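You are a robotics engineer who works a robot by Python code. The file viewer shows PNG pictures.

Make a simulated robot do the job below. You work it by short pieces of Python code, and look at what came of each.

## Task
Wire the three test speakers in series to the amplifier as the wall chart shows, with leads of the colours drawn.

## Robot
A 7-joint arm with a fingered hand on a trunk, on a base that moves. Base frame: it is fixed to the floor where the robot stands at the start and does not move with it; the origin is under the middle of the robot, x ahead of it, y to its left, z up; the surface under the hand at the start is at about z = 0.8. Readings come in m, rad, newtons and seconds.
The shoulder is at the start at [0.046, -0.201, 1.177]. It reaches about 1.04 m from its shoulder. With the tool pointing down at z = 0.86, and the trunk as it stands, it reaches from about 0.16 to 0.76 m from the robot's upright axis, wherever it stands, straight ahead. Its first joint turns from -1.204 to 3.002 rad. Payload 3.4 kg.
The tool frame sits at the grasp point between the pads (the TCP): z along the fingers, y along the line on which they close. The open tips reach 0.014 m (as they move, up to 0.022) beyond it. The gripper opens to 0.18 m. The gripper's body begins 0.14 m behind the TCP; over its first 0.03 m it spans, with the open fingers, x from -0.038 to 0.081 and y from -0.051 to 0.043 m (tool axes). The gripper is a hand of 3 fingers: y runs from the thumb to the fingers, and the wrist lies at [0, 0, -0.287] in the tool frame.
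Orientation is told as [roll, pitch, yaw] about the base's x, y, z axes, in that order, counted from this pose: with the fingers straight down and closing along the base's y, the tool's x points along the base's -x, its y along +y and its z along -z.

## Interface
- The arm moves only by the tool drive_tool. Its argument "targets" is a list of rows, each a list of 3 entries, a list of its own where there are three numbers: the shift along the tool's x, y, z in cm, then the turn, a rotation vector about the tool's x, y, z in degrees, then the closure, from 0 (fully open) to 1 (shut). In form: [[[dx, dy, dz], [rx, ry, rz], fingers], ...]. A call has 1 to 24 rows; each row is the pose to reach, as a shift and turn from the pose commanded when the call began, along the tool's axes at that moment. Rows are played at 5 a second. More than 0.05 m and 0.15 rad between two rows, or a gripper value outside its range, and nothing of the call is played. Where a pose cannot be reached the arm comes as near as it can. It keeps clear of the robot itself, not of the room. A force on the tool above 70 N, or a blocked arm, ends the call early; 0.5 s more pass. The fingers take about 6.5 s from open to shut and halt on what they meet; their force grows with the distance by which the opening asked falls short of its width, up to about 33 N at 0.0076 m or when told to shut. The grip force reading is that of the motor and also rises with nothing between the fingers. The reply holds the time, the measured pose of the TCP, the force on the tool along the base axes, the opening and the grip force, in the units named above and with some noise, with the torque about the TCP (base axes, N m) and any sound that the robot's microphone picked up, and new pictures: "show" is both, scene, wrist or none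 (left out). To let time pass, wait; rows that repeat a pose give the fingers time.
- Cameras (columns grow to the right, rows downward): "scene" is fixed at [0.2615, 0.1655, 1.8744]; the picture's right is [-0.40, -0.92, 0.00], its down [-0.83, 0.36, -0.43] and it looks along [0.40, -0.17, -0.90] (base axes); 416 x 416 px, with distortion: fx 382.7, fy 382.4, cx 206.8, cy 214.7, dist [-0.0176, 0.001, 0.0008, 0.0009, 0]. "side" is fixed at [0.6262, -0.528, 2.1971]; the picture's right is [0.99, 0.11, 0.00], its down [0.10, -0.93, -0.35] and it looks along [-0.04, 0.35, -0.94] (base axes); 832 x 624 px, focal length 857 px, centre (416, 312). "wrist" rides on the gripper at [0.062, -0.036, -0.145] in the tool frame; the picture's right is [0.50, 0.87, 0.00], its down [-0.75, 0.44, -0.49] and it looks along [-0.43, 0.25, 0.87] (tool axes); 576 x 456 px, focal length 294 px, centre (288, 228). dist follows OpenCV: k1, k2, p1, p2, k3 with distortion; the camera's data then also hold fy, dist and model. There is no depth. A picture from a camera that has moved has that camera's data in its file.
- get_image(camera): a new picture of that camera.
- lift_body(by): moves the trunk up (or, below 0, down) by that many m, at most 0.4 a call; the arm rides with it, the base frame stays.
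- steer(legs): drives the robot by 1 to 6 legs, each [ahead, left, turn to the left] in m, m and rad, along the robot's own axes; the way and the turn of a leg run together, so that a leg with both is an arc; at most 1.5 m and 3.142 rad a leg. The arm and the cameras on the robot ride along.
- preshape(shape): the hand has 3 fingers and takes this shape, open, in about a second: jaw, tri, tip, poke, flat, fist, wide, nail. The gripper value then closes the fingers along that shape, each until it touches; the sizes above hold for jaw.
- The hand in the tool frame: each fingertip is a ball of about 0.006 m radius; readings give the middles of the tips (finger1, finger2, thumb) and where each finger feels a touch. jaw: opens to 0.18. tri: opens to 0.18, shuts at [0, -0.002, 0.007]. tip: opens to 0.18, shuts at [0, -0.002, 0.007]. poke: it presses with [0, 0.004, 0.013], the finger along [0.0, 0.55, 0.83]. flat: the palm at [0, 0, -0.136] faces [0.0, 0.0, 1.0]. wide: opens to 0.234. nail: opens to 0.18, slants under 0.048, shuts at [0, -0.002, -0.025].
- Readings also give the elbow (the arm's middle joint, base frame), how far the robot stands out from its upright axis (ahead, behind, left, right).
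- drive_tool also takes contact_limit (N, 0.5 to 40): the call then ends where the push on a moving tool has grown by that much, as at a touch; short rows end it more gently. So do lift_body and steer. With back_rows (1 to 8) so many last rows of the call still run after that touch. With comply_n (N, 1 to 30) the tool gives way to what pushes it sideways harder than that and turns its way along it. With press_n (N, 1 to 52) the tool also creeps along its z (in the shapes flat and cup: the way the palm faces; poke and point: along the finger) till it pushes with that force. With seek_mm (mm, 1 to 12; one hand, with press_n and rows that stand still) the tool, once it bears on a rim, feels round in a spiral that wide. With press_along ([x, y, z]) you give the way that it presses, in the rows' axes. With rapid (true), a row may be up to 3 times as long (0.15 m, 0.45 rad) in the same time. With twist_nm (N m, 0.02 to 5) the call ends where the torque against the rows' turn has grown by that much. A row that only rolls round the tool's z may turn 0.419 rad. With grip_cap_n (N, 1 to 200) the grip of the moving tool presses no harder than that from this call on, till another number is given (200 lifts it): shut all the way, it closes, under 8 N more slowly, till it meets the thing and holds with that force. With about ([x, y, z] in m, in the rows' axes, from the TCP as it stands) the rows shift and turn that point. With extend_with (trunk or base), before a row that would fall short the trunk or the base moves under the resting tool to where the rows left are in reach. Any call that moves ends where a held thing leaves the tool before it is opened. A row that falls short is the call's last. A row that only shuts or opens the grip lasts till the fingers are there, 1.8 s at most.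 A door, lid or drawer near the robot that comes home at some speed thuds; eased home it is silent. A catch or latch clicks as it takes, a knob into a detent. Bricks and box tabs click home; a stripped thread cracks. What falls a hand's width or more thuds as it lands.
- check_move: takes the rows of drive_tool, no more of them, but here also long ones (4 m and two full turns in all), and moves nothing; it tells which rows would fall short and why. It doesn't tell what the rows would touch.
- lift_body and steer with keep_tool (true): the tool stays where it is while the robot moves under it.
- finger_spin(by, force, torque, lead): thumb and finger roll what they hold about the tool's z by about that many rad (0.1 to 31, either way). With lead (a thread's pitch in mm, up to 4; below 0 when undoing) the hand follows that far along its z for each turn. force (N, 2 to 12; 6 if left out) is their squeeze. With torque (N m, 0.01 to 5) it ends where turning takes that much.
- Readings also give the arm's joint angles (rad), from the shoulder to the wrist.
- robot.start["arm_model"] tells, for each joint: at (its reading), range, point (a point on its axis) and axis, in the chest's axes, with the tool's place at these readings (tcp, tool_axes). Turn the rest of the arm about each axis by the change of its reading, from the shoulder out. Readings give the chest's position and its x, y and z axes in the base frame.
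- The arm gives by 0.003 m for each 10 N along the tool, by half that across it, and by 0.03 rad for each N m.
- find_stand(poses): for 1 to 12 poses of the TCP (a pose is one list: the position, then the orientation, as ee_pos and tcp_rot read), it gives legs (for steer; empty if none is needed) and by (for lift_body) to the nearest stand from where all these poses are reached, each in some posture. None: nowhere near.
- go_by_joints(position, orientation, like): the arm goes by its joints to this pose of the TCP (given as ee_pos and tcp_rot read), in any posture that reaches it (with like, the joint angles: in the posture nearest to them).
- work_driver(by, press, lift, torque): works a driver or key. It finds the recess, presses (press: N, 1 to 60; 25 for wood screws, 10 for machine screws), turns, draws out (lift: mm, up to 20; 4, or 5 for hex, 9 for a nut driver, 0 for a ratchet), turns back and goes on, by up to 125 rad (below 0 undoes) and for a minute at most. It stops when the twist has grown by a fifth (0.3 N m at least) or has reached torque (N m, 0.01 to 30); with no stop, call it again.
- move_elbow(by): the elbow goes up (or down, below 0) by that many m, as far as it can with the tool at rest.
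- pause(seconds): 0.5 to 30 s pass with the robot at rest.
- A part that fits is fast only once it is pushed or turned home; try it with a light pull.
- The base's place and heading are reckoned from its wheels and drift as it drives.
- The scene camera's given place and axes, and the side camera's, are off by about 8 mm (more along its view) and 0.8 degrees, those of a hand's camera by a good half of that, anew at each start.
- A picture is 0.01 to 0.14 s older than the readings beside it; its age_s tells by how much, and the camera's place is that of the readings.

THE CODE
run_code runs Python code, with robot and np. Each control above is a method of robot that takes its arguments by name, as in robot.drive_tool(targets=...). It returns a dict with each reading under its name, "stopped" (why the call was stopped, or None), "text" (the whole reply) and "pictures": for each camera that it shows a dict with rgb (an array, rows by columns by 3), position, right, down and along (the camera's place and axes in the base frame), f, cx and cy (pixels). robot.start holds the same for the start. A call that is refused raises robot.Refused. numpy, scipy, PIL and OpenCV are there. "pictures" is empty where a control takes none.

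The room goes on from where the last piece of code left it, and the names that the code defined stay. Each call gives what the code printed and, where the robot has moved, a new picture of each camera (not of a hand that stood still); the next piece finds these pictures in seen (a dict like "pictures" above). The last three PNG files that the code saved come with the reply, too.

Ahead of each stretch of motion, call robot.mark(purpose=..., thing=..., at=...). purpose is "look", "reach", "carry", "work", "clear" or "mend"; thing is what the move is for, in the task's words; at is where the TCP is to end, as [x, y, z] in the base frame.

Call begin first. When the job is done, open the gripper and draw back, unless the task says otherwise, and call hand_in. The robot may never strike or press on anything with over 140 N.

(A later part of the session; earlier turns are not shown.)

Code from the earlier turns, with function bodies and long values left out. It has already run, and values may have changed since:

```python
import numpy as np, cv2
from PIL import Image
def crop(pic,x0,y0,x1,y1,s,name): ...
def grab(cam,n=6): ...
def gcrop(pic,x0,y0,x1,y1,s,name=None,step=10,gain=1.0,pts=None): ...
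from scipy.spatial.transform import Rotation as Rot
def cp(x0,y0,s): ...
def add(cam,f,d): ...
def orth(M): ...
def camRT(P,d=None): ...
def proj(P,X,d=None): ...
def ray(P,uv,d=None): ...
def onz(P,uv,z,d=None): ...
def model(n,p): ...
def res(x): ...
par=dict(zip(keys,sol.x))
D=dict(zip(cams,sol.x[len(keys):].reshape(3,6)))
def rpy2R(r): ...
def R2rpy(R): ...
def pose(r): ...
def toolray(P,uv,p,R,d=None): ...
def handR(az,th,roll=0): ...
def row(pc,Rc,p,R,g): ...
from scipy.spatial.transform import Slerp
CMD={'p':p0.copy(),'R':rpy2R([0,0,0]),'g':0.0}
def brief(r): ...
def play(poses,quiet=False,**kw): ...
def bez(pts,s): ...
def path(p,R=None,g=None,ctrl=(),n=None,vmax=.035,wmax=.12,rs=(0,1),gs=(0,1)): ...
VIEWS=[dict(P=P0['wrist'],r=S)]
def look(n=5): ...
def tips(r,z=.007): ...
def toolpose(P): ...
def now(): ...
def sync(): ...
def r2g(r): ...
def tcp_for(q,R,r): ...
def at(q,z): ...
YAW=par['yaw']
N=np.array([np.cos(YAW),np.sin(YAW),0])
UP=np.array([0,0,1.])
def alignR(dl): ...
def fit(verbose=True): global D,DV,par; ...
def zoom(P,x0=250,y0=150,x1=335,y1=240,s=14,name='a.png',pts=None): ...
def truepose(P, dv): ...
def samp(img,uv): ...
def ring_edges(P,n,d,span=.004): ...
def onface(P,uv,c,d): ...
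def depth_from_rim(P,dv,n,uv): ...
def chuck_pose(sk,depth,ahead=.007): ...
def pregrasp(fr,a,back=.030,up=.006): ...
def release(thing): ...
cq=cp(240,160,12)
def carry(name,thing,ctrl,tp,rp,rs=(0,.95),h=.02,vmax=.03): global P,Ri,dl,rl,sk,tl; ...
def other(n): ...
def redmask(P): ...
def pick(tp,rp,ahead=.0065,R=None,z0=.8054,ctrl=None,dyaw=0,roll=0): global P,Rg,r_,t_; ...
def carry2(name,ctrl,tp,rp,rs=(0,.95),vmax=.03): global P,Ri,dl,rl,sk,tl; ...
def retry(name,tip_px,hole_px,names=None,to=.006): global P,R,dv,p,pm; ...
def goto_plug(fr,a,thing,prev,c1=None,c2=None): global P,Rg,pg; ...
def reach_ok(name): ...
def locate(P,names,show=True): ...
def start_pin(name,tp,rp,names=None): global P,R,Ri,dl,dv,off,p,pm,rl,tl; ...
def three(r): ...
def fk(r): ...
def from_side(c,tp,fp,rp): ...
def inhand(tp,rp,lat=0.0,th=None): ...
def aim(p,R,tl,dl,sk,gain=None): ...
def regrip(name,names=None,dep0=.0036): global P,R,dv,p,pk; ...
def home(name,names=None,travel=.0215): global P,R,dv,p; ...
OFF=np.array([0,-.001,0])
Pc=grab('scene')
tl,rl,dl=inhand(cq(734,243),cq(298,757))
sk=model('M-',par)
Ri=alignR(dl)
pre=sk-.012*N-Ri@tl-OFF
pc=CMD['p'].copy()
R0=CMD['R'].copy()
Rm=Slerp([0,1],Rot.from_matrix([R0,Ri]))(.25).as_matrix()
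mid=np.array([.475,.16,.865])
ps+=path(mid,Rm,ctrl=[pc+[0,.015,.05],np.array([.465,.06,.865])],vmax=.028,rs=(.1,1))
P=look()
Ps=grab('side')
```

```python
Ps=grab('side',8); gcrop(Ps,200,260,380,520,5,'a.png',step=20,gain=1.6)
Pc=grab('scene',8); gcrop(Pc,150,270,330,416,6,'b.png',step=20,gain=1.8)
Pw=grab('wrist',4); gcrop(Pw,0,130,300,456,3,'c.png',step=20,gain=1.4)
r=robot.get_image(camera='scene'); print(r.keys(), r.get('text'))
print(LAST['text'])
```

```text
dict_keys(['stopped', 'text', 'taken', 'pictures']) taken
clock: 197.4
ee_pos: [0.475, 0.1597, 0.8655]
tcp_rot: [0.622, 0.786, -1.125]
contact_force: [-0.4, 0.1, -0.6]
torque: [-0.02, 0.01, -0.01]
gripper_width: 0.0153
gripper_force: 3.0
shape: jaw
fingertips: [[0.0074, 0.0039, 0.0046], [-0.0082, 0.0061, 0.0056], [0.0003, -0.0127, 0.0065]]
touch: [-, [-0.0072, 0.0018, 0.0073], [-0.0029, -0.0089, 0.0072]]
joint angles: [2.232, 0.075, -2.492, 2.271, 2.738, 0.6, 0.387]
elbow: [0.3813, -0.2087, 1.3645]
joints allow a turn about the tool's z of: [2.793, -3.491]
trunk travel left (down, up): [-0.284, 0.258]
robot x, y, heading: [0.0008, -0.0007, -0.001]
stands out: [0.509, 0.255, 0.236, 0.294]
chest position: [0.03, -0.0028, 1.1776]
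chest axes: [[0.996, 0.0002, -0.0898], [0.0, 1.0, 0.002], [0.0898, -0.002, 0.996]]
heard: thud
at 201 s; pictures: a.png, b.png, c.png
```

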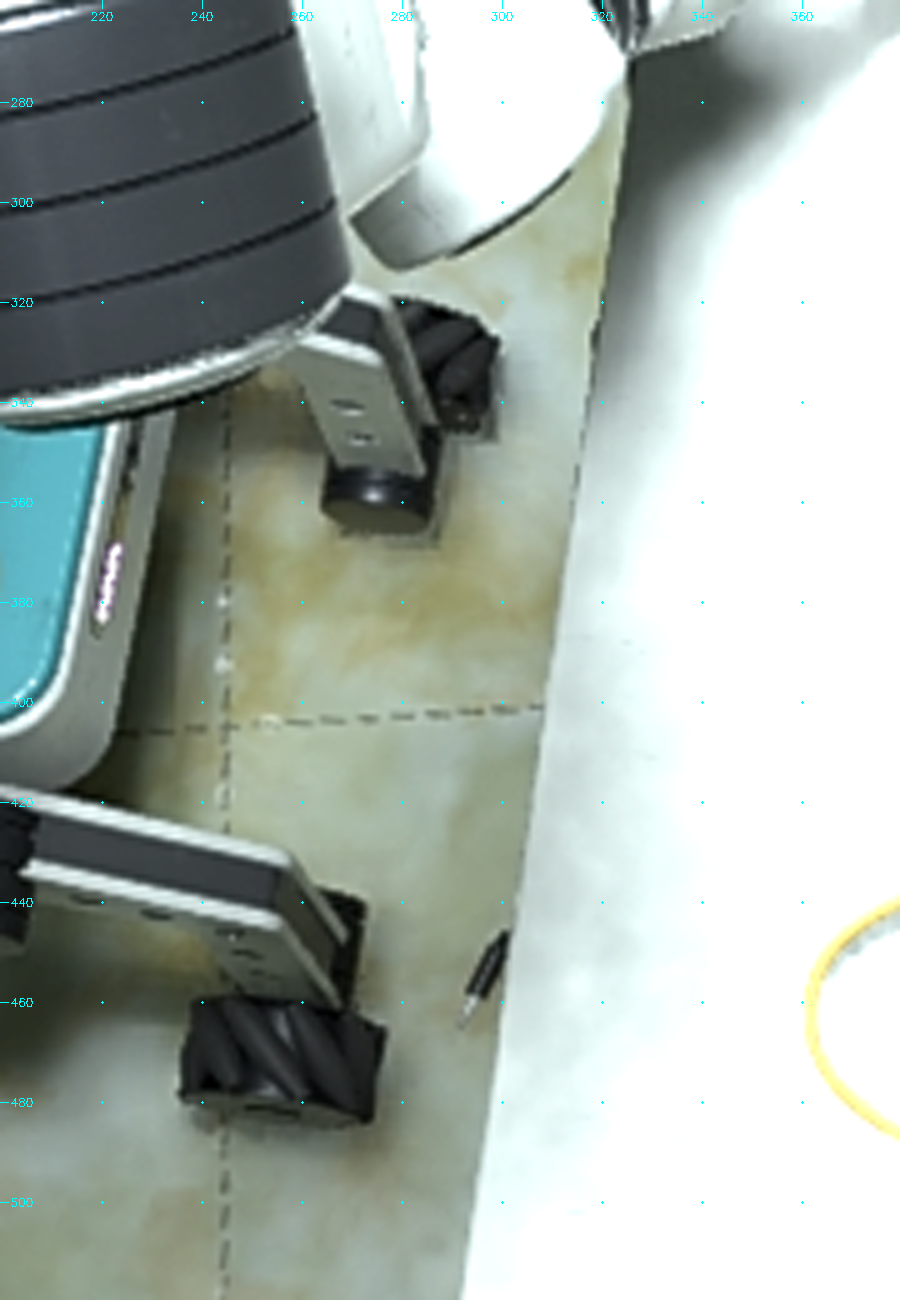

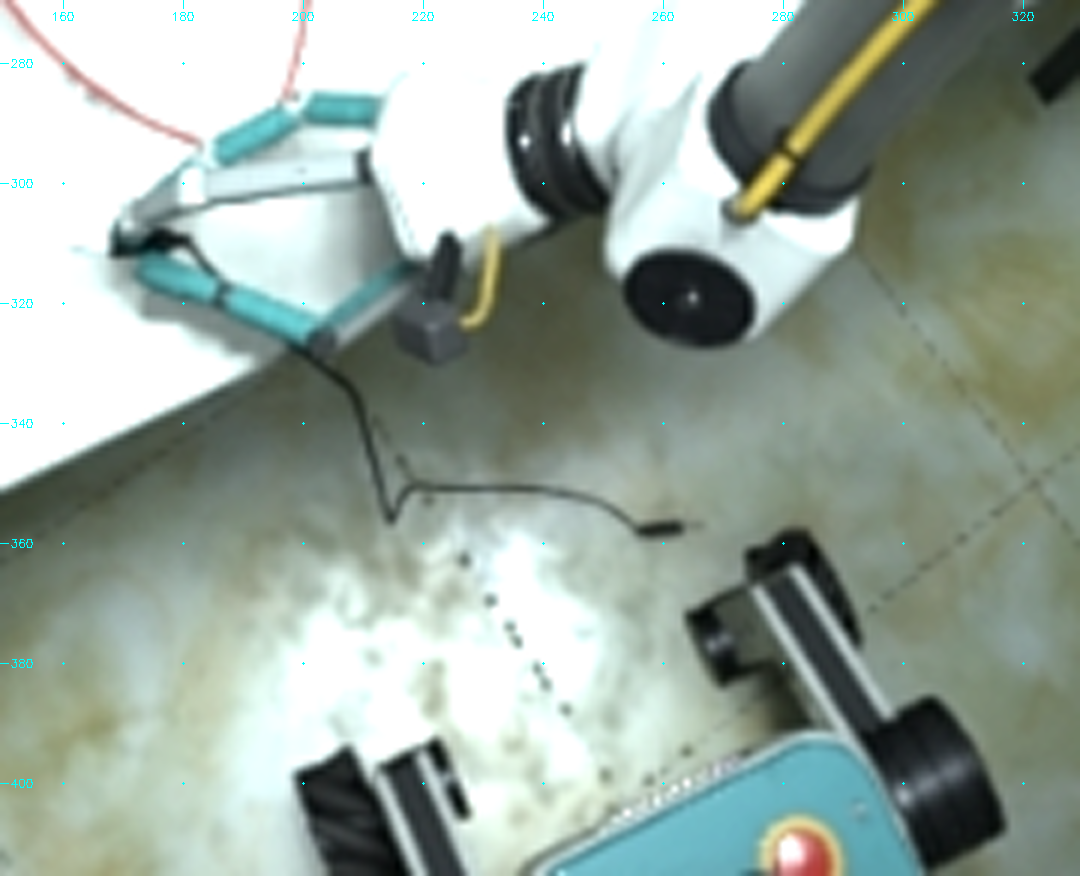

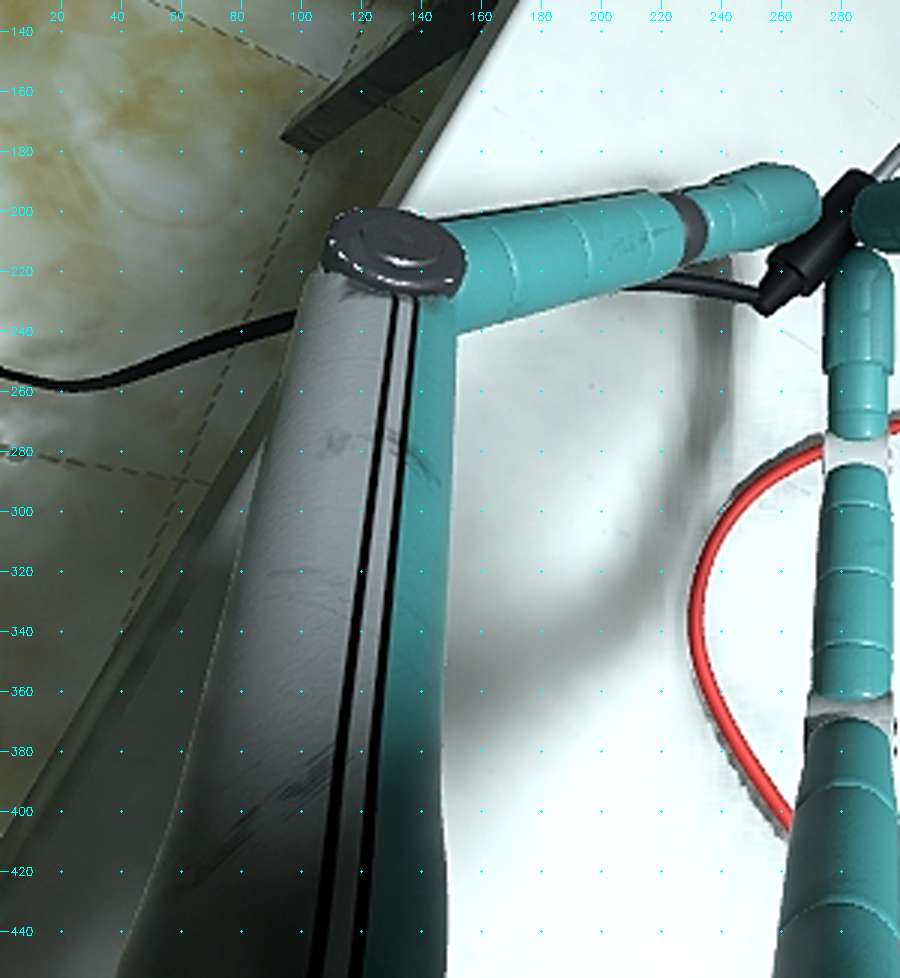

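```python
print('side K2', onz(Ps,np.array([297,453.]),.006,D['side']))
for u in [(259,357.5),(250,353),(240,351),(228,351),(218,350.5),(214.5,356)]:
    print(u,onz(Pc,np.array(u,float),.004,D['scene']))
for z in (.2,.3,.4,.5): print(z,onz(Pc,np.array([214.5,356.]),z,D['scene']), onz(Ps,np.array([318.,328.]),z,D['side']))
for z in (.6,.7,.8): print(z,onz(Pc,np.array([208,335.]),z,D['scene']))
Pw=grab('wrist',4)
a=gcrop(VIEWS[-1]['P'],240,165,320,245,8,step=5); b=gcrop(Pw,240,165,320,245,8,step=5)
Image.fromarray(np.hstack([a,b])).save('a.png')
print(robot.start['arm_model'])
P0=robot.start['pictures']; print(P0.keys())
gcrop(P0['side'],240,200,480,624,3,'b.png',step=20)
```

```text
side K2 [ 0.2929 -0.1181  0.006 ]
(259, 357.5) [ 0.293  -0.1176  0.004 ]
(250, 353) [ 0.3277 -0.0884  0.004 ]
(240, 351) [ 0.3545 -0.0498  0.004 ]
(228, 351) [0.3773 0.0013 0.004 ]
(218, 350.5) [0.3982 0.043  0.004 ]
(214.5, 356) [0.3828 0.068  0.004 ]
0.2 [0.3693 0.0784 0.2   ] [0.3251 0.1575 0.2   ]
0.3 [0.3624 0.0838 0.3   ] [0.3402 0.1232 0.3   ]
0.4 [0.3556 0.0891 0.4   ] [0.3553 0.0889 0.4   ]
0.5 [0.3487 0.0944 0.5   ] [0.3704 0.0545 0.5   ]
0.6 [0.4089 0.0923 0.6   ]
0.7 [0.3968 0.0982 0.7   ]
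0.8 [0.3847 0.1041 0.8   ]
{'at': [1.82911, 0.60214, -1.14912, 1.88443, 1.88949, -2.01079, -0.1864], 'range': [[-1.15192, 2.96706], [-0.40143, 2.56563], [-2.56563, 2.56563], [0.03491, 2.51327], [-2.86234, 2.86234], [-2.00713, 2.00713], [-3.00197, 3.00197]], 'point': [[0.0157, -0.1218, 0.0008], [0.0157, -0.1967, 0.001], [0.1076, -0.2621, 0.0259], [0.3346, -0.3903, 0.1008], [0.3774, -0.2988, 0.162], [0.4734, -0.0958, 0.2729], [0.4785, -0.0961, 0.2181]], 'axis': [[-0.0003, -1.0, 0.0036], [0.2589, -0.0035, -0.9659], [0.7958, -0.5659, 0.2154], [-0.4602, -0.3341, 0.8225], [0.1288, 0.8915, 0.4343], [0.9784, -0.1857, 0.091], [0.0915, -0.006, -0.9958]], 'slides': [False, False, False, False, False, False, False], 'tcp': [0.4997, -0.0975, -0.0131], 'tool_axes': [[-0.9958, 0.0005, -0.0915], [0.001, 1.0, -0.0059], [0.0915, -0.006, -0.9958]]}
dict_keys(['scene', 'wrist', 'side'])
at 201 s; pictures: a.png, b.png
```

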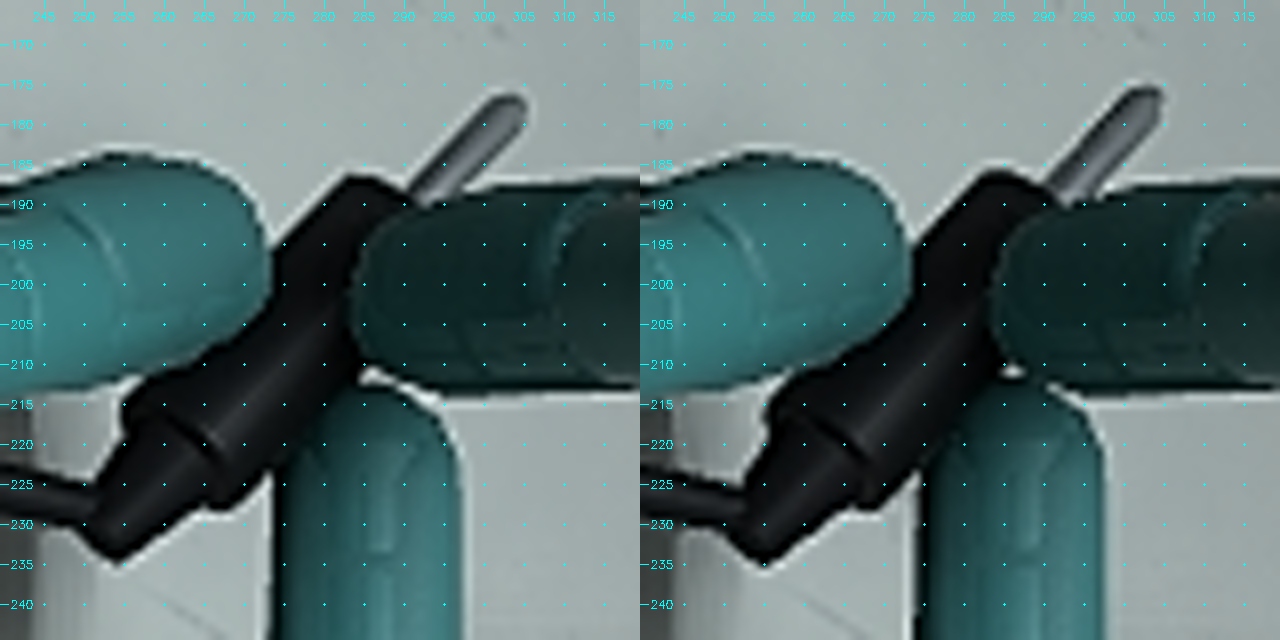

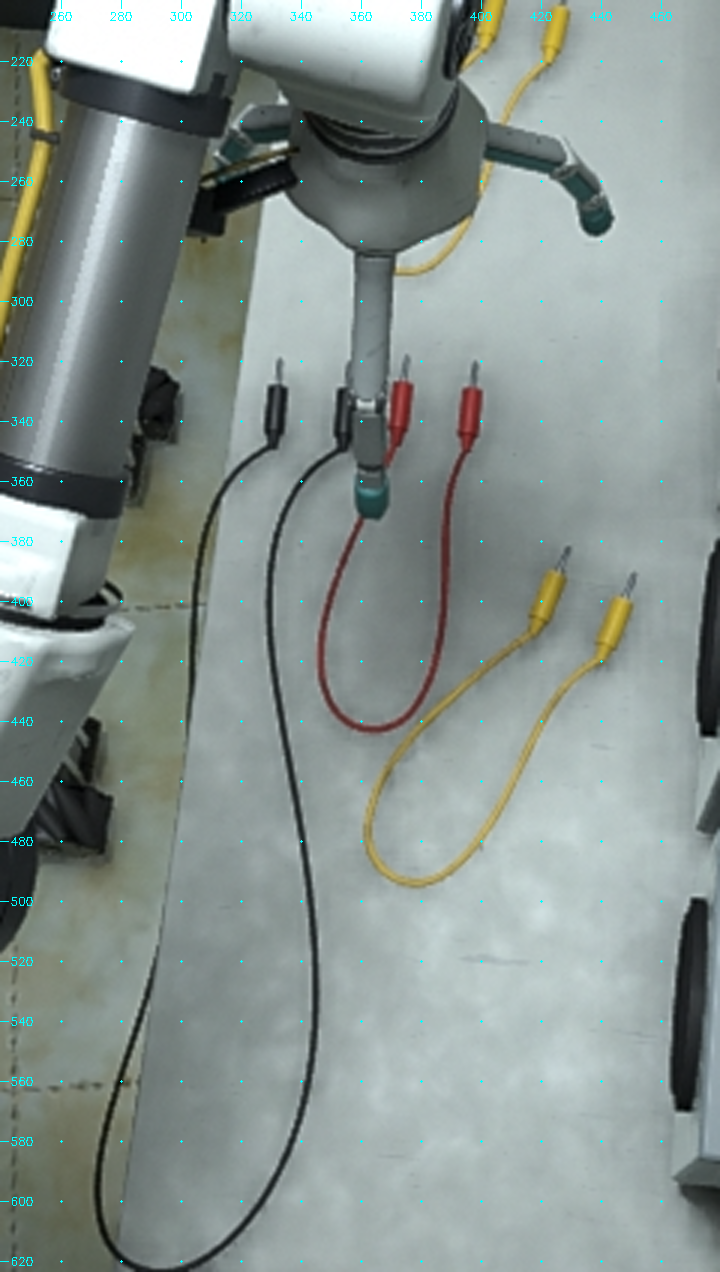

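```python
import time
c0=cp(240,200,3)
px=[(274,445),(250,456),(225,480),(205,530),(196,590),(193,680),(185,790),(168,900),(148,990),(120,1080),(101,1160),(98,1210),(112,1250),(140,1269),(175,1270),(220,1250),(270,1195),(303,1120),(316,1020),(310,910),(295,800),(277,690),(269,600),(273,530),(298,480),(322,460),(344,449)]
W=np.array([onz(P0['side'],c0(*u),.802,D['side']) for u in px])
from scipy.interpolate import CubicSpline
s_=np.r_[0,np.cumsum(np.linalg.norm(np.diff(W,axis=0),axis=1))]; print('cord length',s_[-1],W[0],W[-1])
NS=34; Wn=CubicSpline(s_,W)(np.linspace(0,s_[-1],NS+1))
ang=np.unwrap(np.arctan2(*np.diff(Wn,axis=0)[:,1::-1].T))
tail_az=1.63+np.pi; ang=ang+2*np.pi*np.round((tail_az-ang[0])/2/np.pi); 
ang=np.r_[tail_az,ang,1.63+2*np.pi*np.round((ang[-1]-1.63)/2/np.pi)]; print(np.degrees(np.diff(ang)).round(0))
LEN=np.r_[np.linalg.norm(np.diff(Wn,axis=0),axis=1),.055]; QR=Rot.from_euler('z',np.diff(ang)[:,None]).as_matrix(); NN=NS+1
for u in [(352,98),(566,115),(279,623),(330,240)]: print(u,onz(Ps,np.array(u,float),.7996,D['side']))
for u in [(339,130),(412,222),(53,245),(94,378)]: print(u,onz(Pc,np.array(u,float),.7996,D['scene']))
def skew(v):
    S=np.zeros(v.shape[:-1]+(3,3)); S[...,0,1]=-v[...,2];S[...,0,2]=v[...,1];S[...,1,0]=v[...,2];S[...,1,2]=-v[...,0];S[...,2,0]=-v[...,1];S[...,2,1]=v[...,0]; return S
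BOX=[(np.array([.418,-.6,.76]),np.array([.9,.42,.8])),(np.array([.697,-.46,.7]),np.array([.9,.32,1.0])),(np.array([-9,-9,-1.]),np.array([9,9,0.]))]
def sdf(X,lo,hi):
    c=(lo+hi)/2;h=(hi-lo)/2;d=np.abs(X-c)-h;sg=np.sign(X-c);o=np.maximum(d,0);no=np.linalg.norm(o,axis=1)
    n=np.where(no[:,None]>0,o/np.maximum(no,1e-12)[:,None],np.eye(3)[d.argmax(1)])*sg
    return no+np.minimum(d.max(1),0)-.004,n
SUB=3
AM=np.array([[1. if i<j else ((k+1)/SUB if i==j else 0) for i in range(NN)] for j in range(NN) for k in range(SUB)])*LEN
class Rod:
    def __init__(s,Lg=.08,mu=.7,mp=.4,tw=.8,damp=.03):
        s.k=Lg**3/LEN[0]*np.array([tw,1,1]); s.mu=mu; s.w=np.repeat(np.r_[LEN[:-1],mp]/SUB,SUB); s.damp=damp
        s.R=Rot.from_euler('z',ang[1:,None]).as_matrix(); s.x0=np.r_[Wn[0,:2],.805]; s.R0=Rot.from_euler('z',ang[0]).as_matrix(); s.X=s.pts(s.R); s.V=0*s.X; s.r=s.res(s.R)
    def pts(s,R): return s.x0+AM@R[:,:,0]
    def res(s,R):
        Rp=np.concatenate([s.R0[None],R[:-1]]); return Rot.from_matrix((Rp@QR).transpose(0,2,1)@R).as_rotvec()
    def step(s,x0,R0,dt=.04,it=12):
        Xo=s.X; Xh=Xo+dt*s.V*.995; m=s.w/9.81/dt**2; kc=30.; eps=.0001; ro=s.r; bd=s.damp/dt
        lam=np.zeros(len(Xo)); nn=np.zeros_like(Xo)
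        for b in BOX:
            d,n=sdf(Xo,*b); f=kc*np.maximum(-d,0); u=f>lam; lam[u]=f[u]; nn[u]=n[u]
        Tn=np.eye(3)-nn[:,:,None]*nn[:,None,:]
        s.x0,s.R0=x0,R0
        def E(R,der=False):
            X=s.pts(R); r=s.res(R); ut=np.einsum('pab,pb->pa',Tn,X-Xo); un=np.sqrt((ut**2).sum(1)+eps**2)
            e=.5*(m[:,None]*(X-Xh)**2).sum()+s.w@X[:,2]+.5*(s.k*(r**2+bd*(r-ro)**2)).sum()+s.mu*lam@un
            if der:
                g=m[:,None]*(X-Xh)+(s.mu*lam/un)[:,None]*ut; g[:,2]+=s.w; H=m[:,None,None]*np.eye(3)+(s.mu*lam/un)[:,None,None]*(Tn-.8*ut[:,:,None]*ut[:,None,:]/(un**2)[:,None,None])
            for b in BOX:
                d,n=sdf(X,*b); pe=np.maximum(-d,0); e+=.5*kc*pe@pe
                if der: g-=kc*pe[:,None]*n; H=H+kc*(pe>0)[:,None,None]*n[:,:,None]*n[:,None,:]
            return (e,g,H,r) if der else e
        R=s.R
        for _ in range(it):
            e,g,H,r=E(R,True); t=R[:,:,0]; F=AM.T@g; G=np.cross(t,F); S=-skew(t)
            HH=(AM.T@(H.reshape(-1,9,1)*AM[:,None,:]).reshape(len(AM),-1)).reshape(NN,3,3,NN).transpose(0,3,1,2)
            K=S.transpose(0,2,1)[:,None]@HH@S[None]
            tq=np.einsum('iab,ib->ia',R,s.k*(r+bd*(r-ro))); G+=tq; G[:-1]-=tq[1:]
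            Ke=(R*(s.k*(1+bd)))@R.transpose(0,2,1); i=np.arange(NN)
            K[i,i]+=Ke+np.maximum(-(F*t).sum(1),0)[:,None,None]*(np.eye(3)-t[:,:,None]*t[:,None,:]); K[i[:-1],i[:-1]]+=Ke[1:]; K[i[:-1],i[1:]]-=Ke[1:]; K[i[1:],i[:-1]]-=Ke[1:]
            d=-np.linalg.solve(K.transpose(0,2,1,3).reshape(3*NN,-1),G.ravel()).reshape(-1,3); a=min(1,.5/np.abs(d).max())
            for _ in range(8):
                Rn=Rot.from_rotvec(a*d).as_matrix()@R
                if E(Rn)<e: break
                a*=.4
            R=Rn
            if np.abs(d).max()<3e-4: break
        s.R=R; s.X=s.pts(R); s.V=(s.X-Xo)/dt; s.r=s.res(R)
    def run(s,poses,p0,R0,sub=5,settle=0):
        for p1,R1,*_ in list(poses)+[poses[-1]]*settle:
            sl=Slerp([0,1],Rot.from_matrix([R0,R1]))
            for k in range(1,sub+1):
                Rh=sl(k/sub).as_matrix(); s.step(p0+(p1-p0)*k/sub+Rh@TAILP,Rh@TAILR,.2/sub)
            p0,R0=p1,R1
        return s
TAILP=R0.T@(np.r_[Wn[0,:2],.805]-pc); TAILR=R0.T@Rot.from_euler('z',ang[0]).as_matrix(); print(R0@TAILP)
FALL=(list(ps),pc.copy(),R0.copy())
t=time.time(); rod=Rod().run(*FALL,settle=15); print(time.time()-t); print(rod.X[2::6])
```

```text
cord length 0.9695437150267895 [ 0.443  -0.0822  0.802 ] [ 0.4827 -0.0802  0.802 ]
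[-53.  31.  16.   7.   3.  -1.  -2.  -2.  -2.  -2.  -3.  -4.  -1.   4.   9.  29.  51.  36.  23.  15.  12.  10.   7.   4.   2.   2.   1.   0.  -2.  -3.  -3.
 -11. -21. -27.  53.]
(352, 98) [0.4109 0.4212 0.7996]
(566, 115) [0.82   0.4296 0.7996]
(279, 623) [ 0.4275 -0.5264  0.7996]
(330, 240) [0.4121 0.1194 0.7996]
(339, 130) [ 0.8312 -0.6002  0.7996]
(412, 222) [ 0.4356 -0.6173  0.7996]
(53, 245) [0.8158 0.4274 0.7996]
(94, 378) [0.4064 0.4225 0.7996]
[ 0.001  -0.0141 -0.0099]
1.5075984001159668
[[ 0.4466  0.1405  0.8413]
 [ 0.419   0.1182  0.7969]
 [ 0.4113  0.104   0.7425]
 [ 0.4096  0.0942  0.6863]
 [ 0.4082  0.0853  0.63  ]
 [ 0.4065  0.0763  0.5736]
 [ 0.4024  0.0711  0.517 ]
 [ 0.3992  0.0667  0.4603]
 [ 0.4082  0.0315  0.4224]
 [ 0.419  -0.0216  0.4371]
 [ 0.4225 -0.0607  0.4782]
 [ 0.4203 -0.084   0.5302]
 [ 0.4163 -0.0987  0.5851]
 [ 0.4123 -0.1086  0.6412]
 [ 0.4088 -0.1149  0.6977]
 [ 0.4088 -0.1158  0.7548]
 [ 0.4334 -0.1015  0.8016]
 [ 0.4796 -0.0405  0.8018]]
at 201 s; pictures: none, as the robot has not moved
```

```python
import copy
BOX[0][0][0]=.42; BOX[0][0][1]=-.61
def overlay(P,d,box,s,rods,gain=1.5):
    c=gcrop(P,*box,s,step=0,gain=gain)
    for rd,col in zip(rods,[(255,0,0),(0,200,0),(0,0,255),(255,0,255),(255,160,0),(0,255,255)]):
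        u=proj(P,rd.X,d); u=((u-box[:2]+.5)*s).astype(np.int32); cv2.polylines(c,[u],False,col,1,cv2.LINE_AA)
    return c
rods=[]
for Lg,mu,mp in [(.08,.3,.2),(.10,.4,.3),(.12,.4,.3),(.14,.5,.3),(.17,.5,.3)]:
    rd=Rod(Lg,mu,mp).run(*FALL,settle=15); rods.append(rd); print(Lg,mu,mp,rd.X[-2],rd.X[48])
Image.fromarray(overlay(Pc,D['scene'],(150,270,330,416),6,rods)).save('a.png')
Image.fromarray(overlay(Pw,D['wrist'],(0,130,330,400),3,rods)).save('b.png')
```

```text
0.08 0.3 0.2 [ 0.3452 -0.1155  0.0017] [0.3901 0.1093 0.4135]
0.1 0.4 0.3 [ 0.3467 -0.0351  0.0012] [0.378  0.1298 0.4181]
0.12 0.4 0.3 [ 0.3238 -0.0519  0.0012] [0.3625 0.1217 0.4251]
0.14 0.5 0.3 [ 0.3456 -0.1203  0.003 ] [0.3496 0.1234 0.4345]
0.17 0.5 0.3 [ 0.4055 -0.1631  0.009 ] [0.3524 0.1147 0.4447]
at 201 s; pictures: a.png, b.png
```

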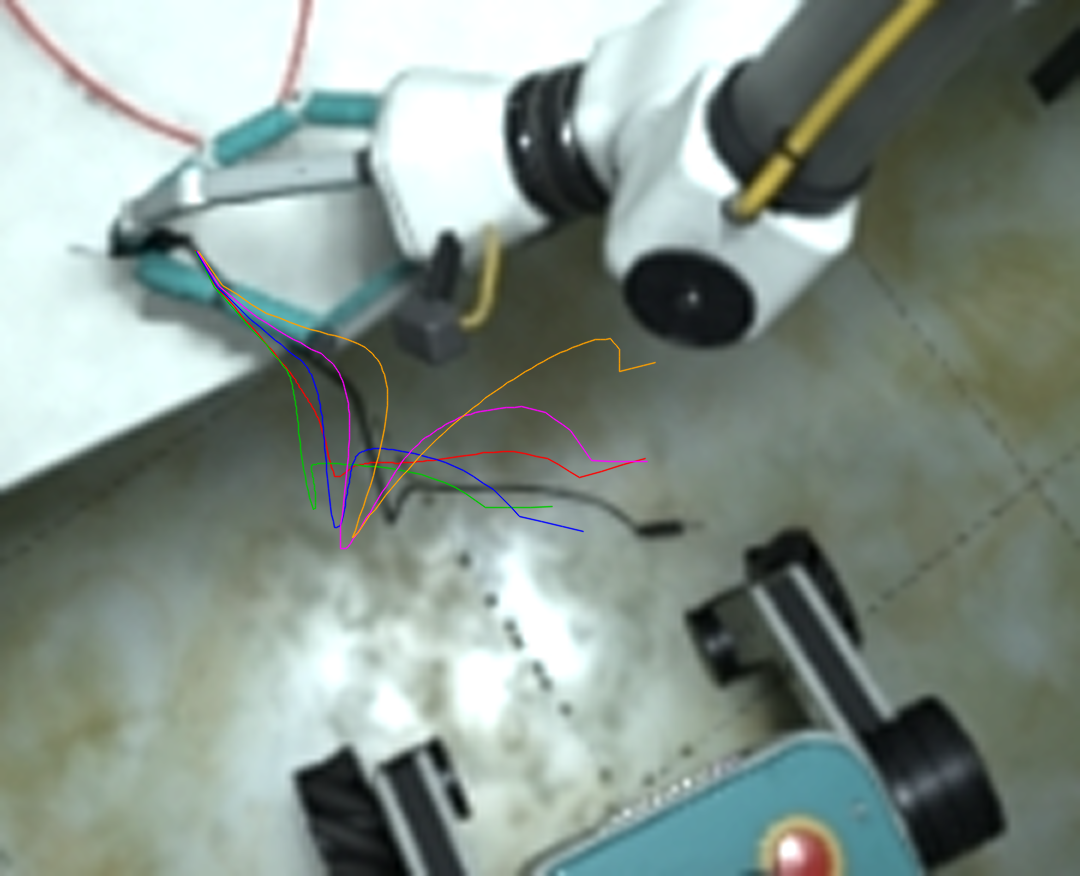

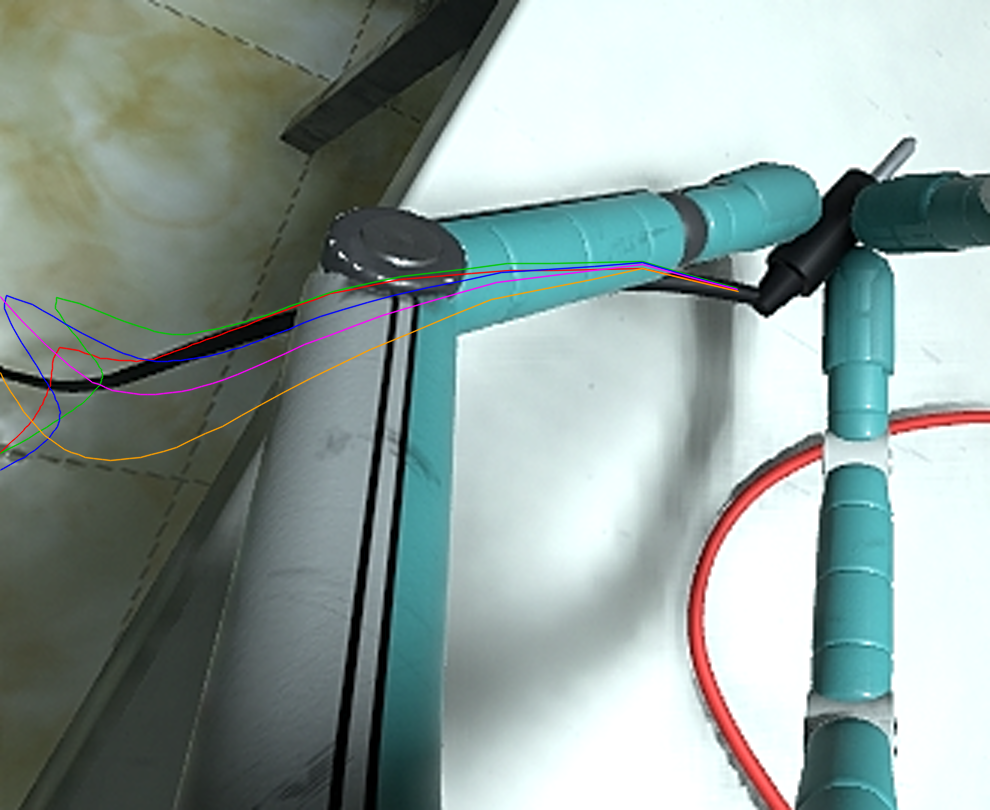

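```python
def spline(p0,R0,g,wps,T,ease=True):
    # wps: list of (p,R); smooth spline, T seconds
    Pp=np.array([p0]+[w[0] for w in wps]); s=np.r_[0,np.cumsum(np.linalg.norm(np.diff(Pp,axis=0),axis=1))]
    from scipy.interpolate import PchipInterpolator as PC
    cs=PC(s,Pp); sl=Slerp(s,Rot.from_matrix([R0]+[w[1] for w in wps]))
    n=int(round(T*5)); t=(np.arange(n)+.5)/n; ra=min(.5,1.8/T); v=np.minimum(1,np.minimum(t,1-t)/ra); e=np.cumsum(v)/v.sum()
    return [(cs(x*s[-1]),sl(min(x,1)*s[-1]).as_matrix(),g) for x in e]
def plotr(rods,name=None,paths=()):
    im=np.full((900,1300,3),255,np.uint8)
    f1=lambda X:np.c_[(0.55-X[:,1])*1000,(.8-X[:,0])*1000].astype(np.int32)
    f2=lambda X:np.c_[(0.55-X[:,1])*1000,750-(X[:,2]-.8)*1000].astype(np.int32)
    for lo,hi in BOX[:2]: u=f1(np.array([lo,hi])); cv2.rectangle(im,tuple(map(int,u[0])),tuple(map(int,u[1])),(150,150,150),1)
    cv2.line(im,(0,750),(1300,750),(150,150,150),1)
    for X,col in zip(rods,[(255,0,0),(0,200,0),(0,0,255),(255,0,255),(255,160,0),(0,200,200)]*4):
        X=getattr(X,'X',X)
        for f in (f1,f2):
            cv2.polylines(im,[f(X)],False,col,1,cv2.LINE_AA); cv2.polylines(im,[f(X[-4:])],False,col,5,cv2.LINE_AA)
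    if name: Image.fromarray(im).save(name)
    return im
rad=np.radians
base=[Rod(*a).run(*FALL,settle=15) for a in [(.11,.4,.2,.8),(.12,.4,.3,.8),(.13,.5,.3,.5),(.12,.4,.45,1.),(.115,.4,.3,.8)]]
base[4].mu=.8; base[3].mu=.6; base[0].mu=.3
for b in base: print(b.X[-2])
pN,RN,gN=CMD['p'].copy(),CMD['R'].copy(),CMD['g']
S1=spline(pN,RN,gN,[(pN+[0,0,.25],RN)],3)
Rtop=handR(rad(0),rad(80))
S2=spline(S1[-1][0],RN,gN,[(np.array([.45,-.0,1.5]),handR(rad(45),rad(70))),(np.array([.47,-.22,1.84]),handR(rad(18),rad(78))),(np.array([.64,-.42,1.86]),Rtop)],8)
top=[copy.deepcopy(b).run(S1+S2,pN,RN,settle=2) for b in base]
for b in top:
    tr=[]
    for k in range(10): b.run([S2[-1]],*S2[-1][:2]); tr.append(b.X[-1])
    print(np.mean(tr,0),np.ptp(tr,axis=0),b.X[48])
```

```text
[ 0.3471 -0.0416  0.0025]
[ 0.3238 -0.0519  0.0012]
[ 0.3377 -0.0987  0.0022]
[ 0.2875 -0.1042 -0.0008]
[ 0.3346 -0.042   0.0009]
[ 0.608  -0.4128  0.8467] [0.0117 0.001  0.0002] [ 0.6154 -0.3738  1.3928]
[ 0.605  -0.413   0.8492] [0.0128 0.0031 0.0002] [ 0.6121 -0.3687  1.3949]
[ 0.6032 -0.4148  0.8551] [0.0118 0.0004 0.0002] [ 0.6021 -0.3614  1.3986]
[ 0.6062 -0.412   0.8455] [0.0156 0.0056 0.0002] [ 0.6149 -0.3729  1.3932]
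[ 0.607  -0.413   0.8465] [0.0139 0.0039 0.0002] [ 0.614  -0.3727  1.3933]
at 201 s; pictures: none, as the robot has not moved
```

```python
def lay(wp,T,tops=None,start=None):
    tops=tops or top; start=start or S2[-1]
    S3=spline(*start,[(np.array(w[:3]),handR(rad(w[3]),rad(w[4]))) for w in wp]+[(pre,Ri)],T)
    out=[copy.deepcopy(b).run(S3,*start[:2],settle=4) for b in tops]
    for b in out: print('K2',b.X[-3].round(3),'az %.0f roll %.0f'%(np.degrees(np.arctan2(b.R[-1][1,0],b.R[-1][0,0])),np.degrees(np.arctan2(b.R[-1][2,1],b.R[-1][2,2]))),'min x',b.X[:,0].min().round(3))
    return S3,out
S3,o1=lay([(.63,-.39,1.76,0,80),(.61,-.18,1.55,10,75),(.60,.08,1.25,20,68),(.59,.22,1.0,15,60),(.60,.24,.88,3,56)],9)
plotr(o1,'a.png')
S3b,o2=lay([(.63,-.39,1.76,0,80),(.62,-.10,1.60,10,75),(.66,.18,1.3,30,68),(.63,.28,1.0,25,60),(.61,.25,.88,3,56)],9)
plotr(o2,'b.png');
```

```text
K2 [ 0.583 -0.388  0.803] az -63 roll 180 min x 0.407
K2 [ 0.58  -0.386  0.802] az -59 roll 180 min x 0.397
K2 [ 0.58  -0.385  0.802] az -57 roll -180 min x 0.388
K2 [ 0.578 -0.394  0.801] az -49 roll 180 min x 0.395
K2 [ 0.577 -0.395  0.802] az -43 roll 180 min x 0.397
K2 [ 0.605 -0.366  0.803] az -86 roll 180 min x 0.434
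K2 [ 0.601 -0.369  0.802] az -87 roll 180 min x 0.424
K2 [ 0.6   -0.37   0.802] az -87 roll -180 min x 0.421
K2 [ 0.599 -0.373  0.801] az -86 roll 180 min x 0.421
K2 [ 0.599 -0.373  0.802] az -83 roll 180 min x 0.422
at 201 s; pictures: a.png, b.png
```

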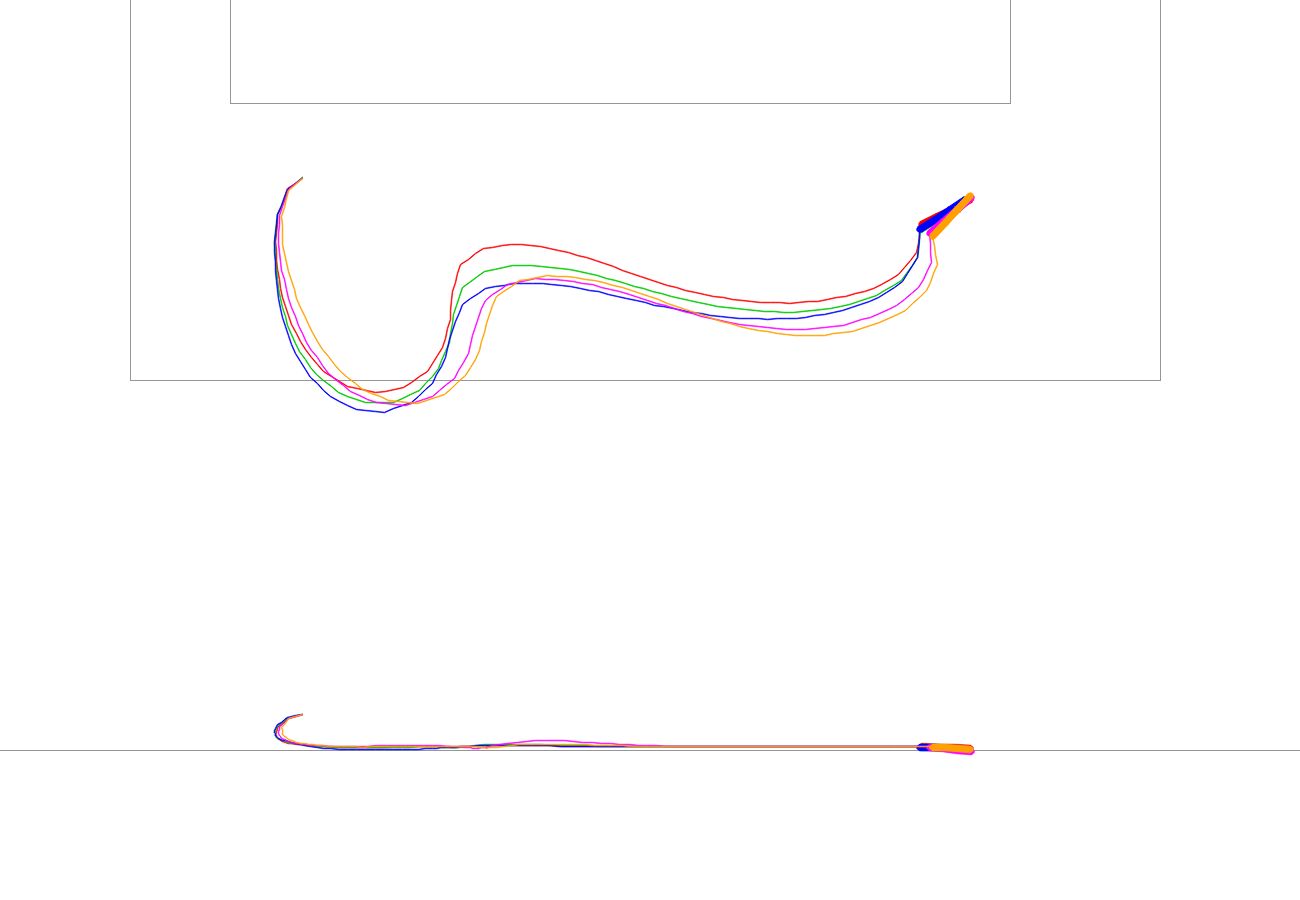

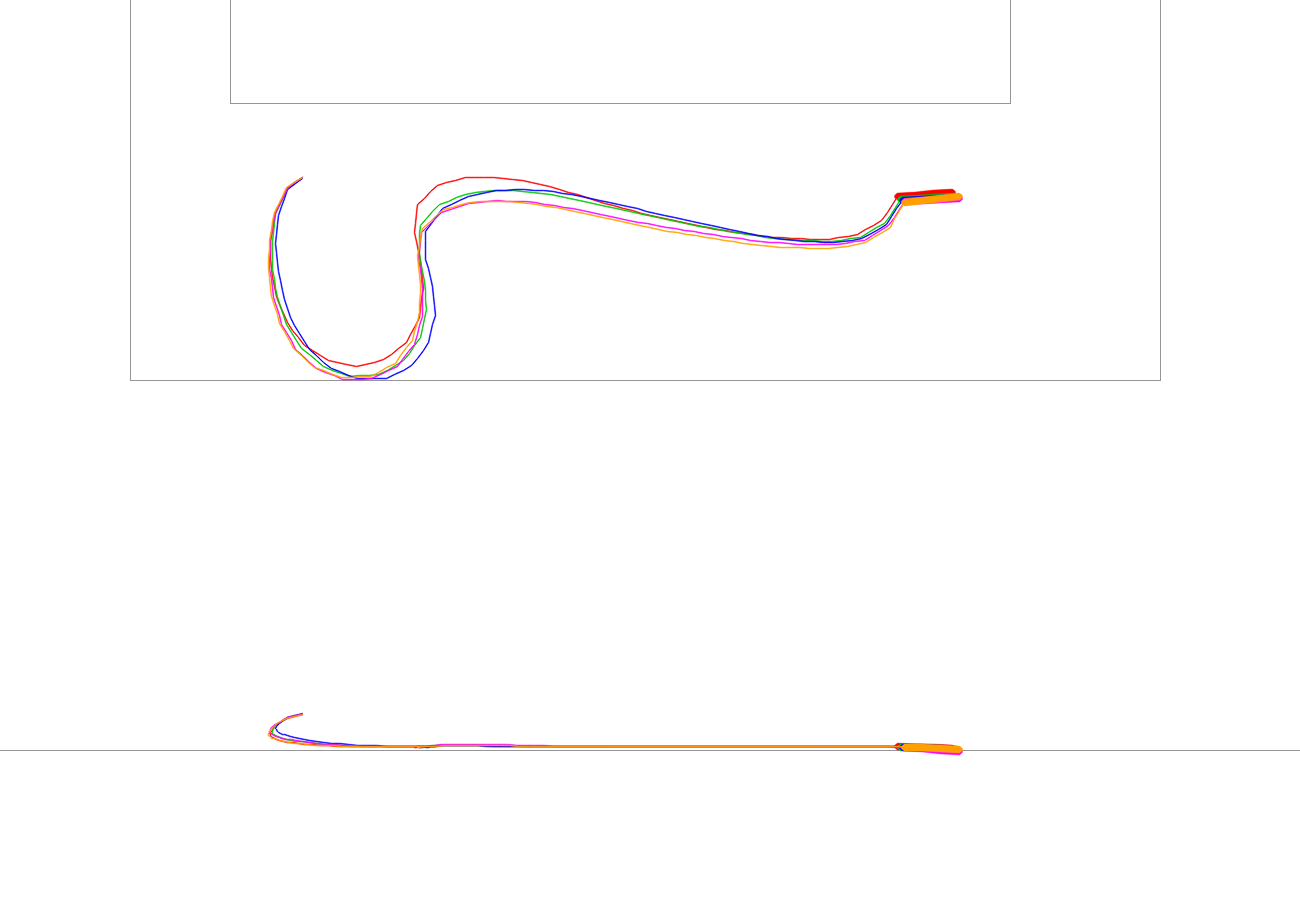

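```python
def W_(w): return (np.array(w[:3],float),handR(rad(w[3]),rad(w[4])))
def chk(ps,k=24):
    idx=np.unique(np.linspace(0,len(ps)-1,k).round().astype(int))
    return robot.check_move(targets=[row(CMD['p'],CMD['R'],*ps[i]) for i in idx])['text']
def steps(ps,p0,R0):
    Pp=np.array([p0]+[x[0] for x in ps]); Q=Rot.from_matrix([R0]+[x[1] for x in ps]); return np.linalg.norm(np.diff(Pp,axis=0),axis=1).max().round(3),(Q[1:]*Q[:-1].inv()).magnitude().max().round(3)
A1=spline(pN,RN,gN,[W_((.47,.13,1.0,62,62)),W_((.44,-.10,1.42,30,92))],4.8)
A2=spline(*A1[-1],[W_((.40,-.36,1.87,0,115))],4.8)
A3=spline(*A2[-1],[W_((.52,-.45,1.87,-10,115)),W_((.59,-.49,1.85,-15,115))],3.6)
print(steps(A1+A2+A3,pN,RN)); print(chk(A1+A2+A3))
top=[]
for b in base:
    b=copy.deepcopy(b); pp,RR=pN,RN; tr=[]
    for seg in (A1,A2,A3):
        for x in seg+[seg[-1]]*4: b.run([x],pp,RR); pp,RR=x[:2]; tr.append(b.X[-1])
    top.append(b); tr=np.array(tr); print(tr[27],tr[44],tr[48],tr[55],tr[-1],np.ptp(tr[-5:],axis=0))
S3,o1=lay([(.595,-.465,1.77,-13,110),(.61,-.22,1.57,3,95),(.62,.08,1.25,20,75),(.60,.23,1.0,15,61),(.60,.24,.88,3,56)],9,top,A3[-1])
plotr(o1,'a.png'); print(chk(A1+A2+A3+S3))
```

```text
(np.float64(0.042), np.float64(0.065))
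would fall short: row 4, 5, 6, 7, 8, 9, 10, 11, 12, 13, 14, 15, 16, 17, 18, 19, 20, 21, 22, 23, 24 (row 4: joint 4, 5 at its end (1 is at the shoulder); short by 0.033 m and 0.052 rad; another posture of the arm reaches the last pose; with extend_with the robot looks for a place from which the rows are in reach)
fingertips at the last pose, as now bent (base frame): [[0.589, -0.491, 1.86], [0.592, -0.501, 1.851], [0.6, -0.482, 1.848]]
[ 0.4205 -0.0813  0.4042] [ 0.3965 -0.3056  0.7703] [ 0.3894 -0.3543  0.8371] [ 0.3905 -0.3479  0.852 ] [ 0.5814 -0.4844  0.832 ] [0.0021 0.0045 0.0001]
[ 0.4263 -0.0819  0.4065] [ 0.3973 -0.3087  0.7722] [ 0.3866 -0.3518  0.839 ] [ 0.39   -0.3467  0.8539] [ 0.5796 -0.4849  0.834 ] [0.0028 0.0053 0.0001]
[ 0.4249 -0.0673  0.4122] [ 0.3949 -0.3032  0.7773] [ 0.3876 -0.3572  0.8442] [ 0.3901 -0.3471  0.8589] [ 0.5783 -0.4854  0.839 ] [0.0035 0.0056 0.0001]
[ 0.4213 -0.0838  0.4028] [ 0.3992 -0.3135  0.769 ] [ 0.3856 -0.3466  0.8356] [ 0.3898 -0.3459  0.8506] [ 0.5802 -0.4843  0.8307] [0.0029 0.0052 0.0001]
[ 0.4249 -0.0927  0.4039] [ 0.3977 -0.3126  0.77  ] [ 0.388  -0.3493  0.8367] [ 0.3907 -0.3477  0.8516] [ 0.5806 -0.4849  0.8317] [0.0027 0.0048 0.0001]
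K2 [ 0.573 -0.443  0.803] az -82 roll 180 min x 0.443
K2 [ 0.572 -0.444  0.802] az -79 roll 180 min x 0.421
K2 [ 0.574 -0.442  0.802] az -81 roll -180 min x 0.423
K2 [ 0.565 -0.449  0.801] az -73 roll 180 min x 0.418
K2 [ 0.563 -0.451  0.802] az -66 roll 180 min x 0.42
would fall short: row 3, 4, 5, 6, 7, 8, 9, 10, 11, 12, 13, 14, 15, 16, 17, 18, 19, 20, 21, 22, 23, 24 (row 3: joint 4, 5 at its end (1 is at the shoulder); short by 0.118 m and 0.175 rad; another posture of the arm reaches the last pose; with extend_with the robot looks for a place from which the rows are in reach)
fingertips at the last pose, as now bent (base frame): [[0.651, 0.239, 0.851], [0.646, 0.23, 0.842], [0.644, 0.25, 0.838]]
at 201 s; pictures: scene, wrist, side, a.png
```

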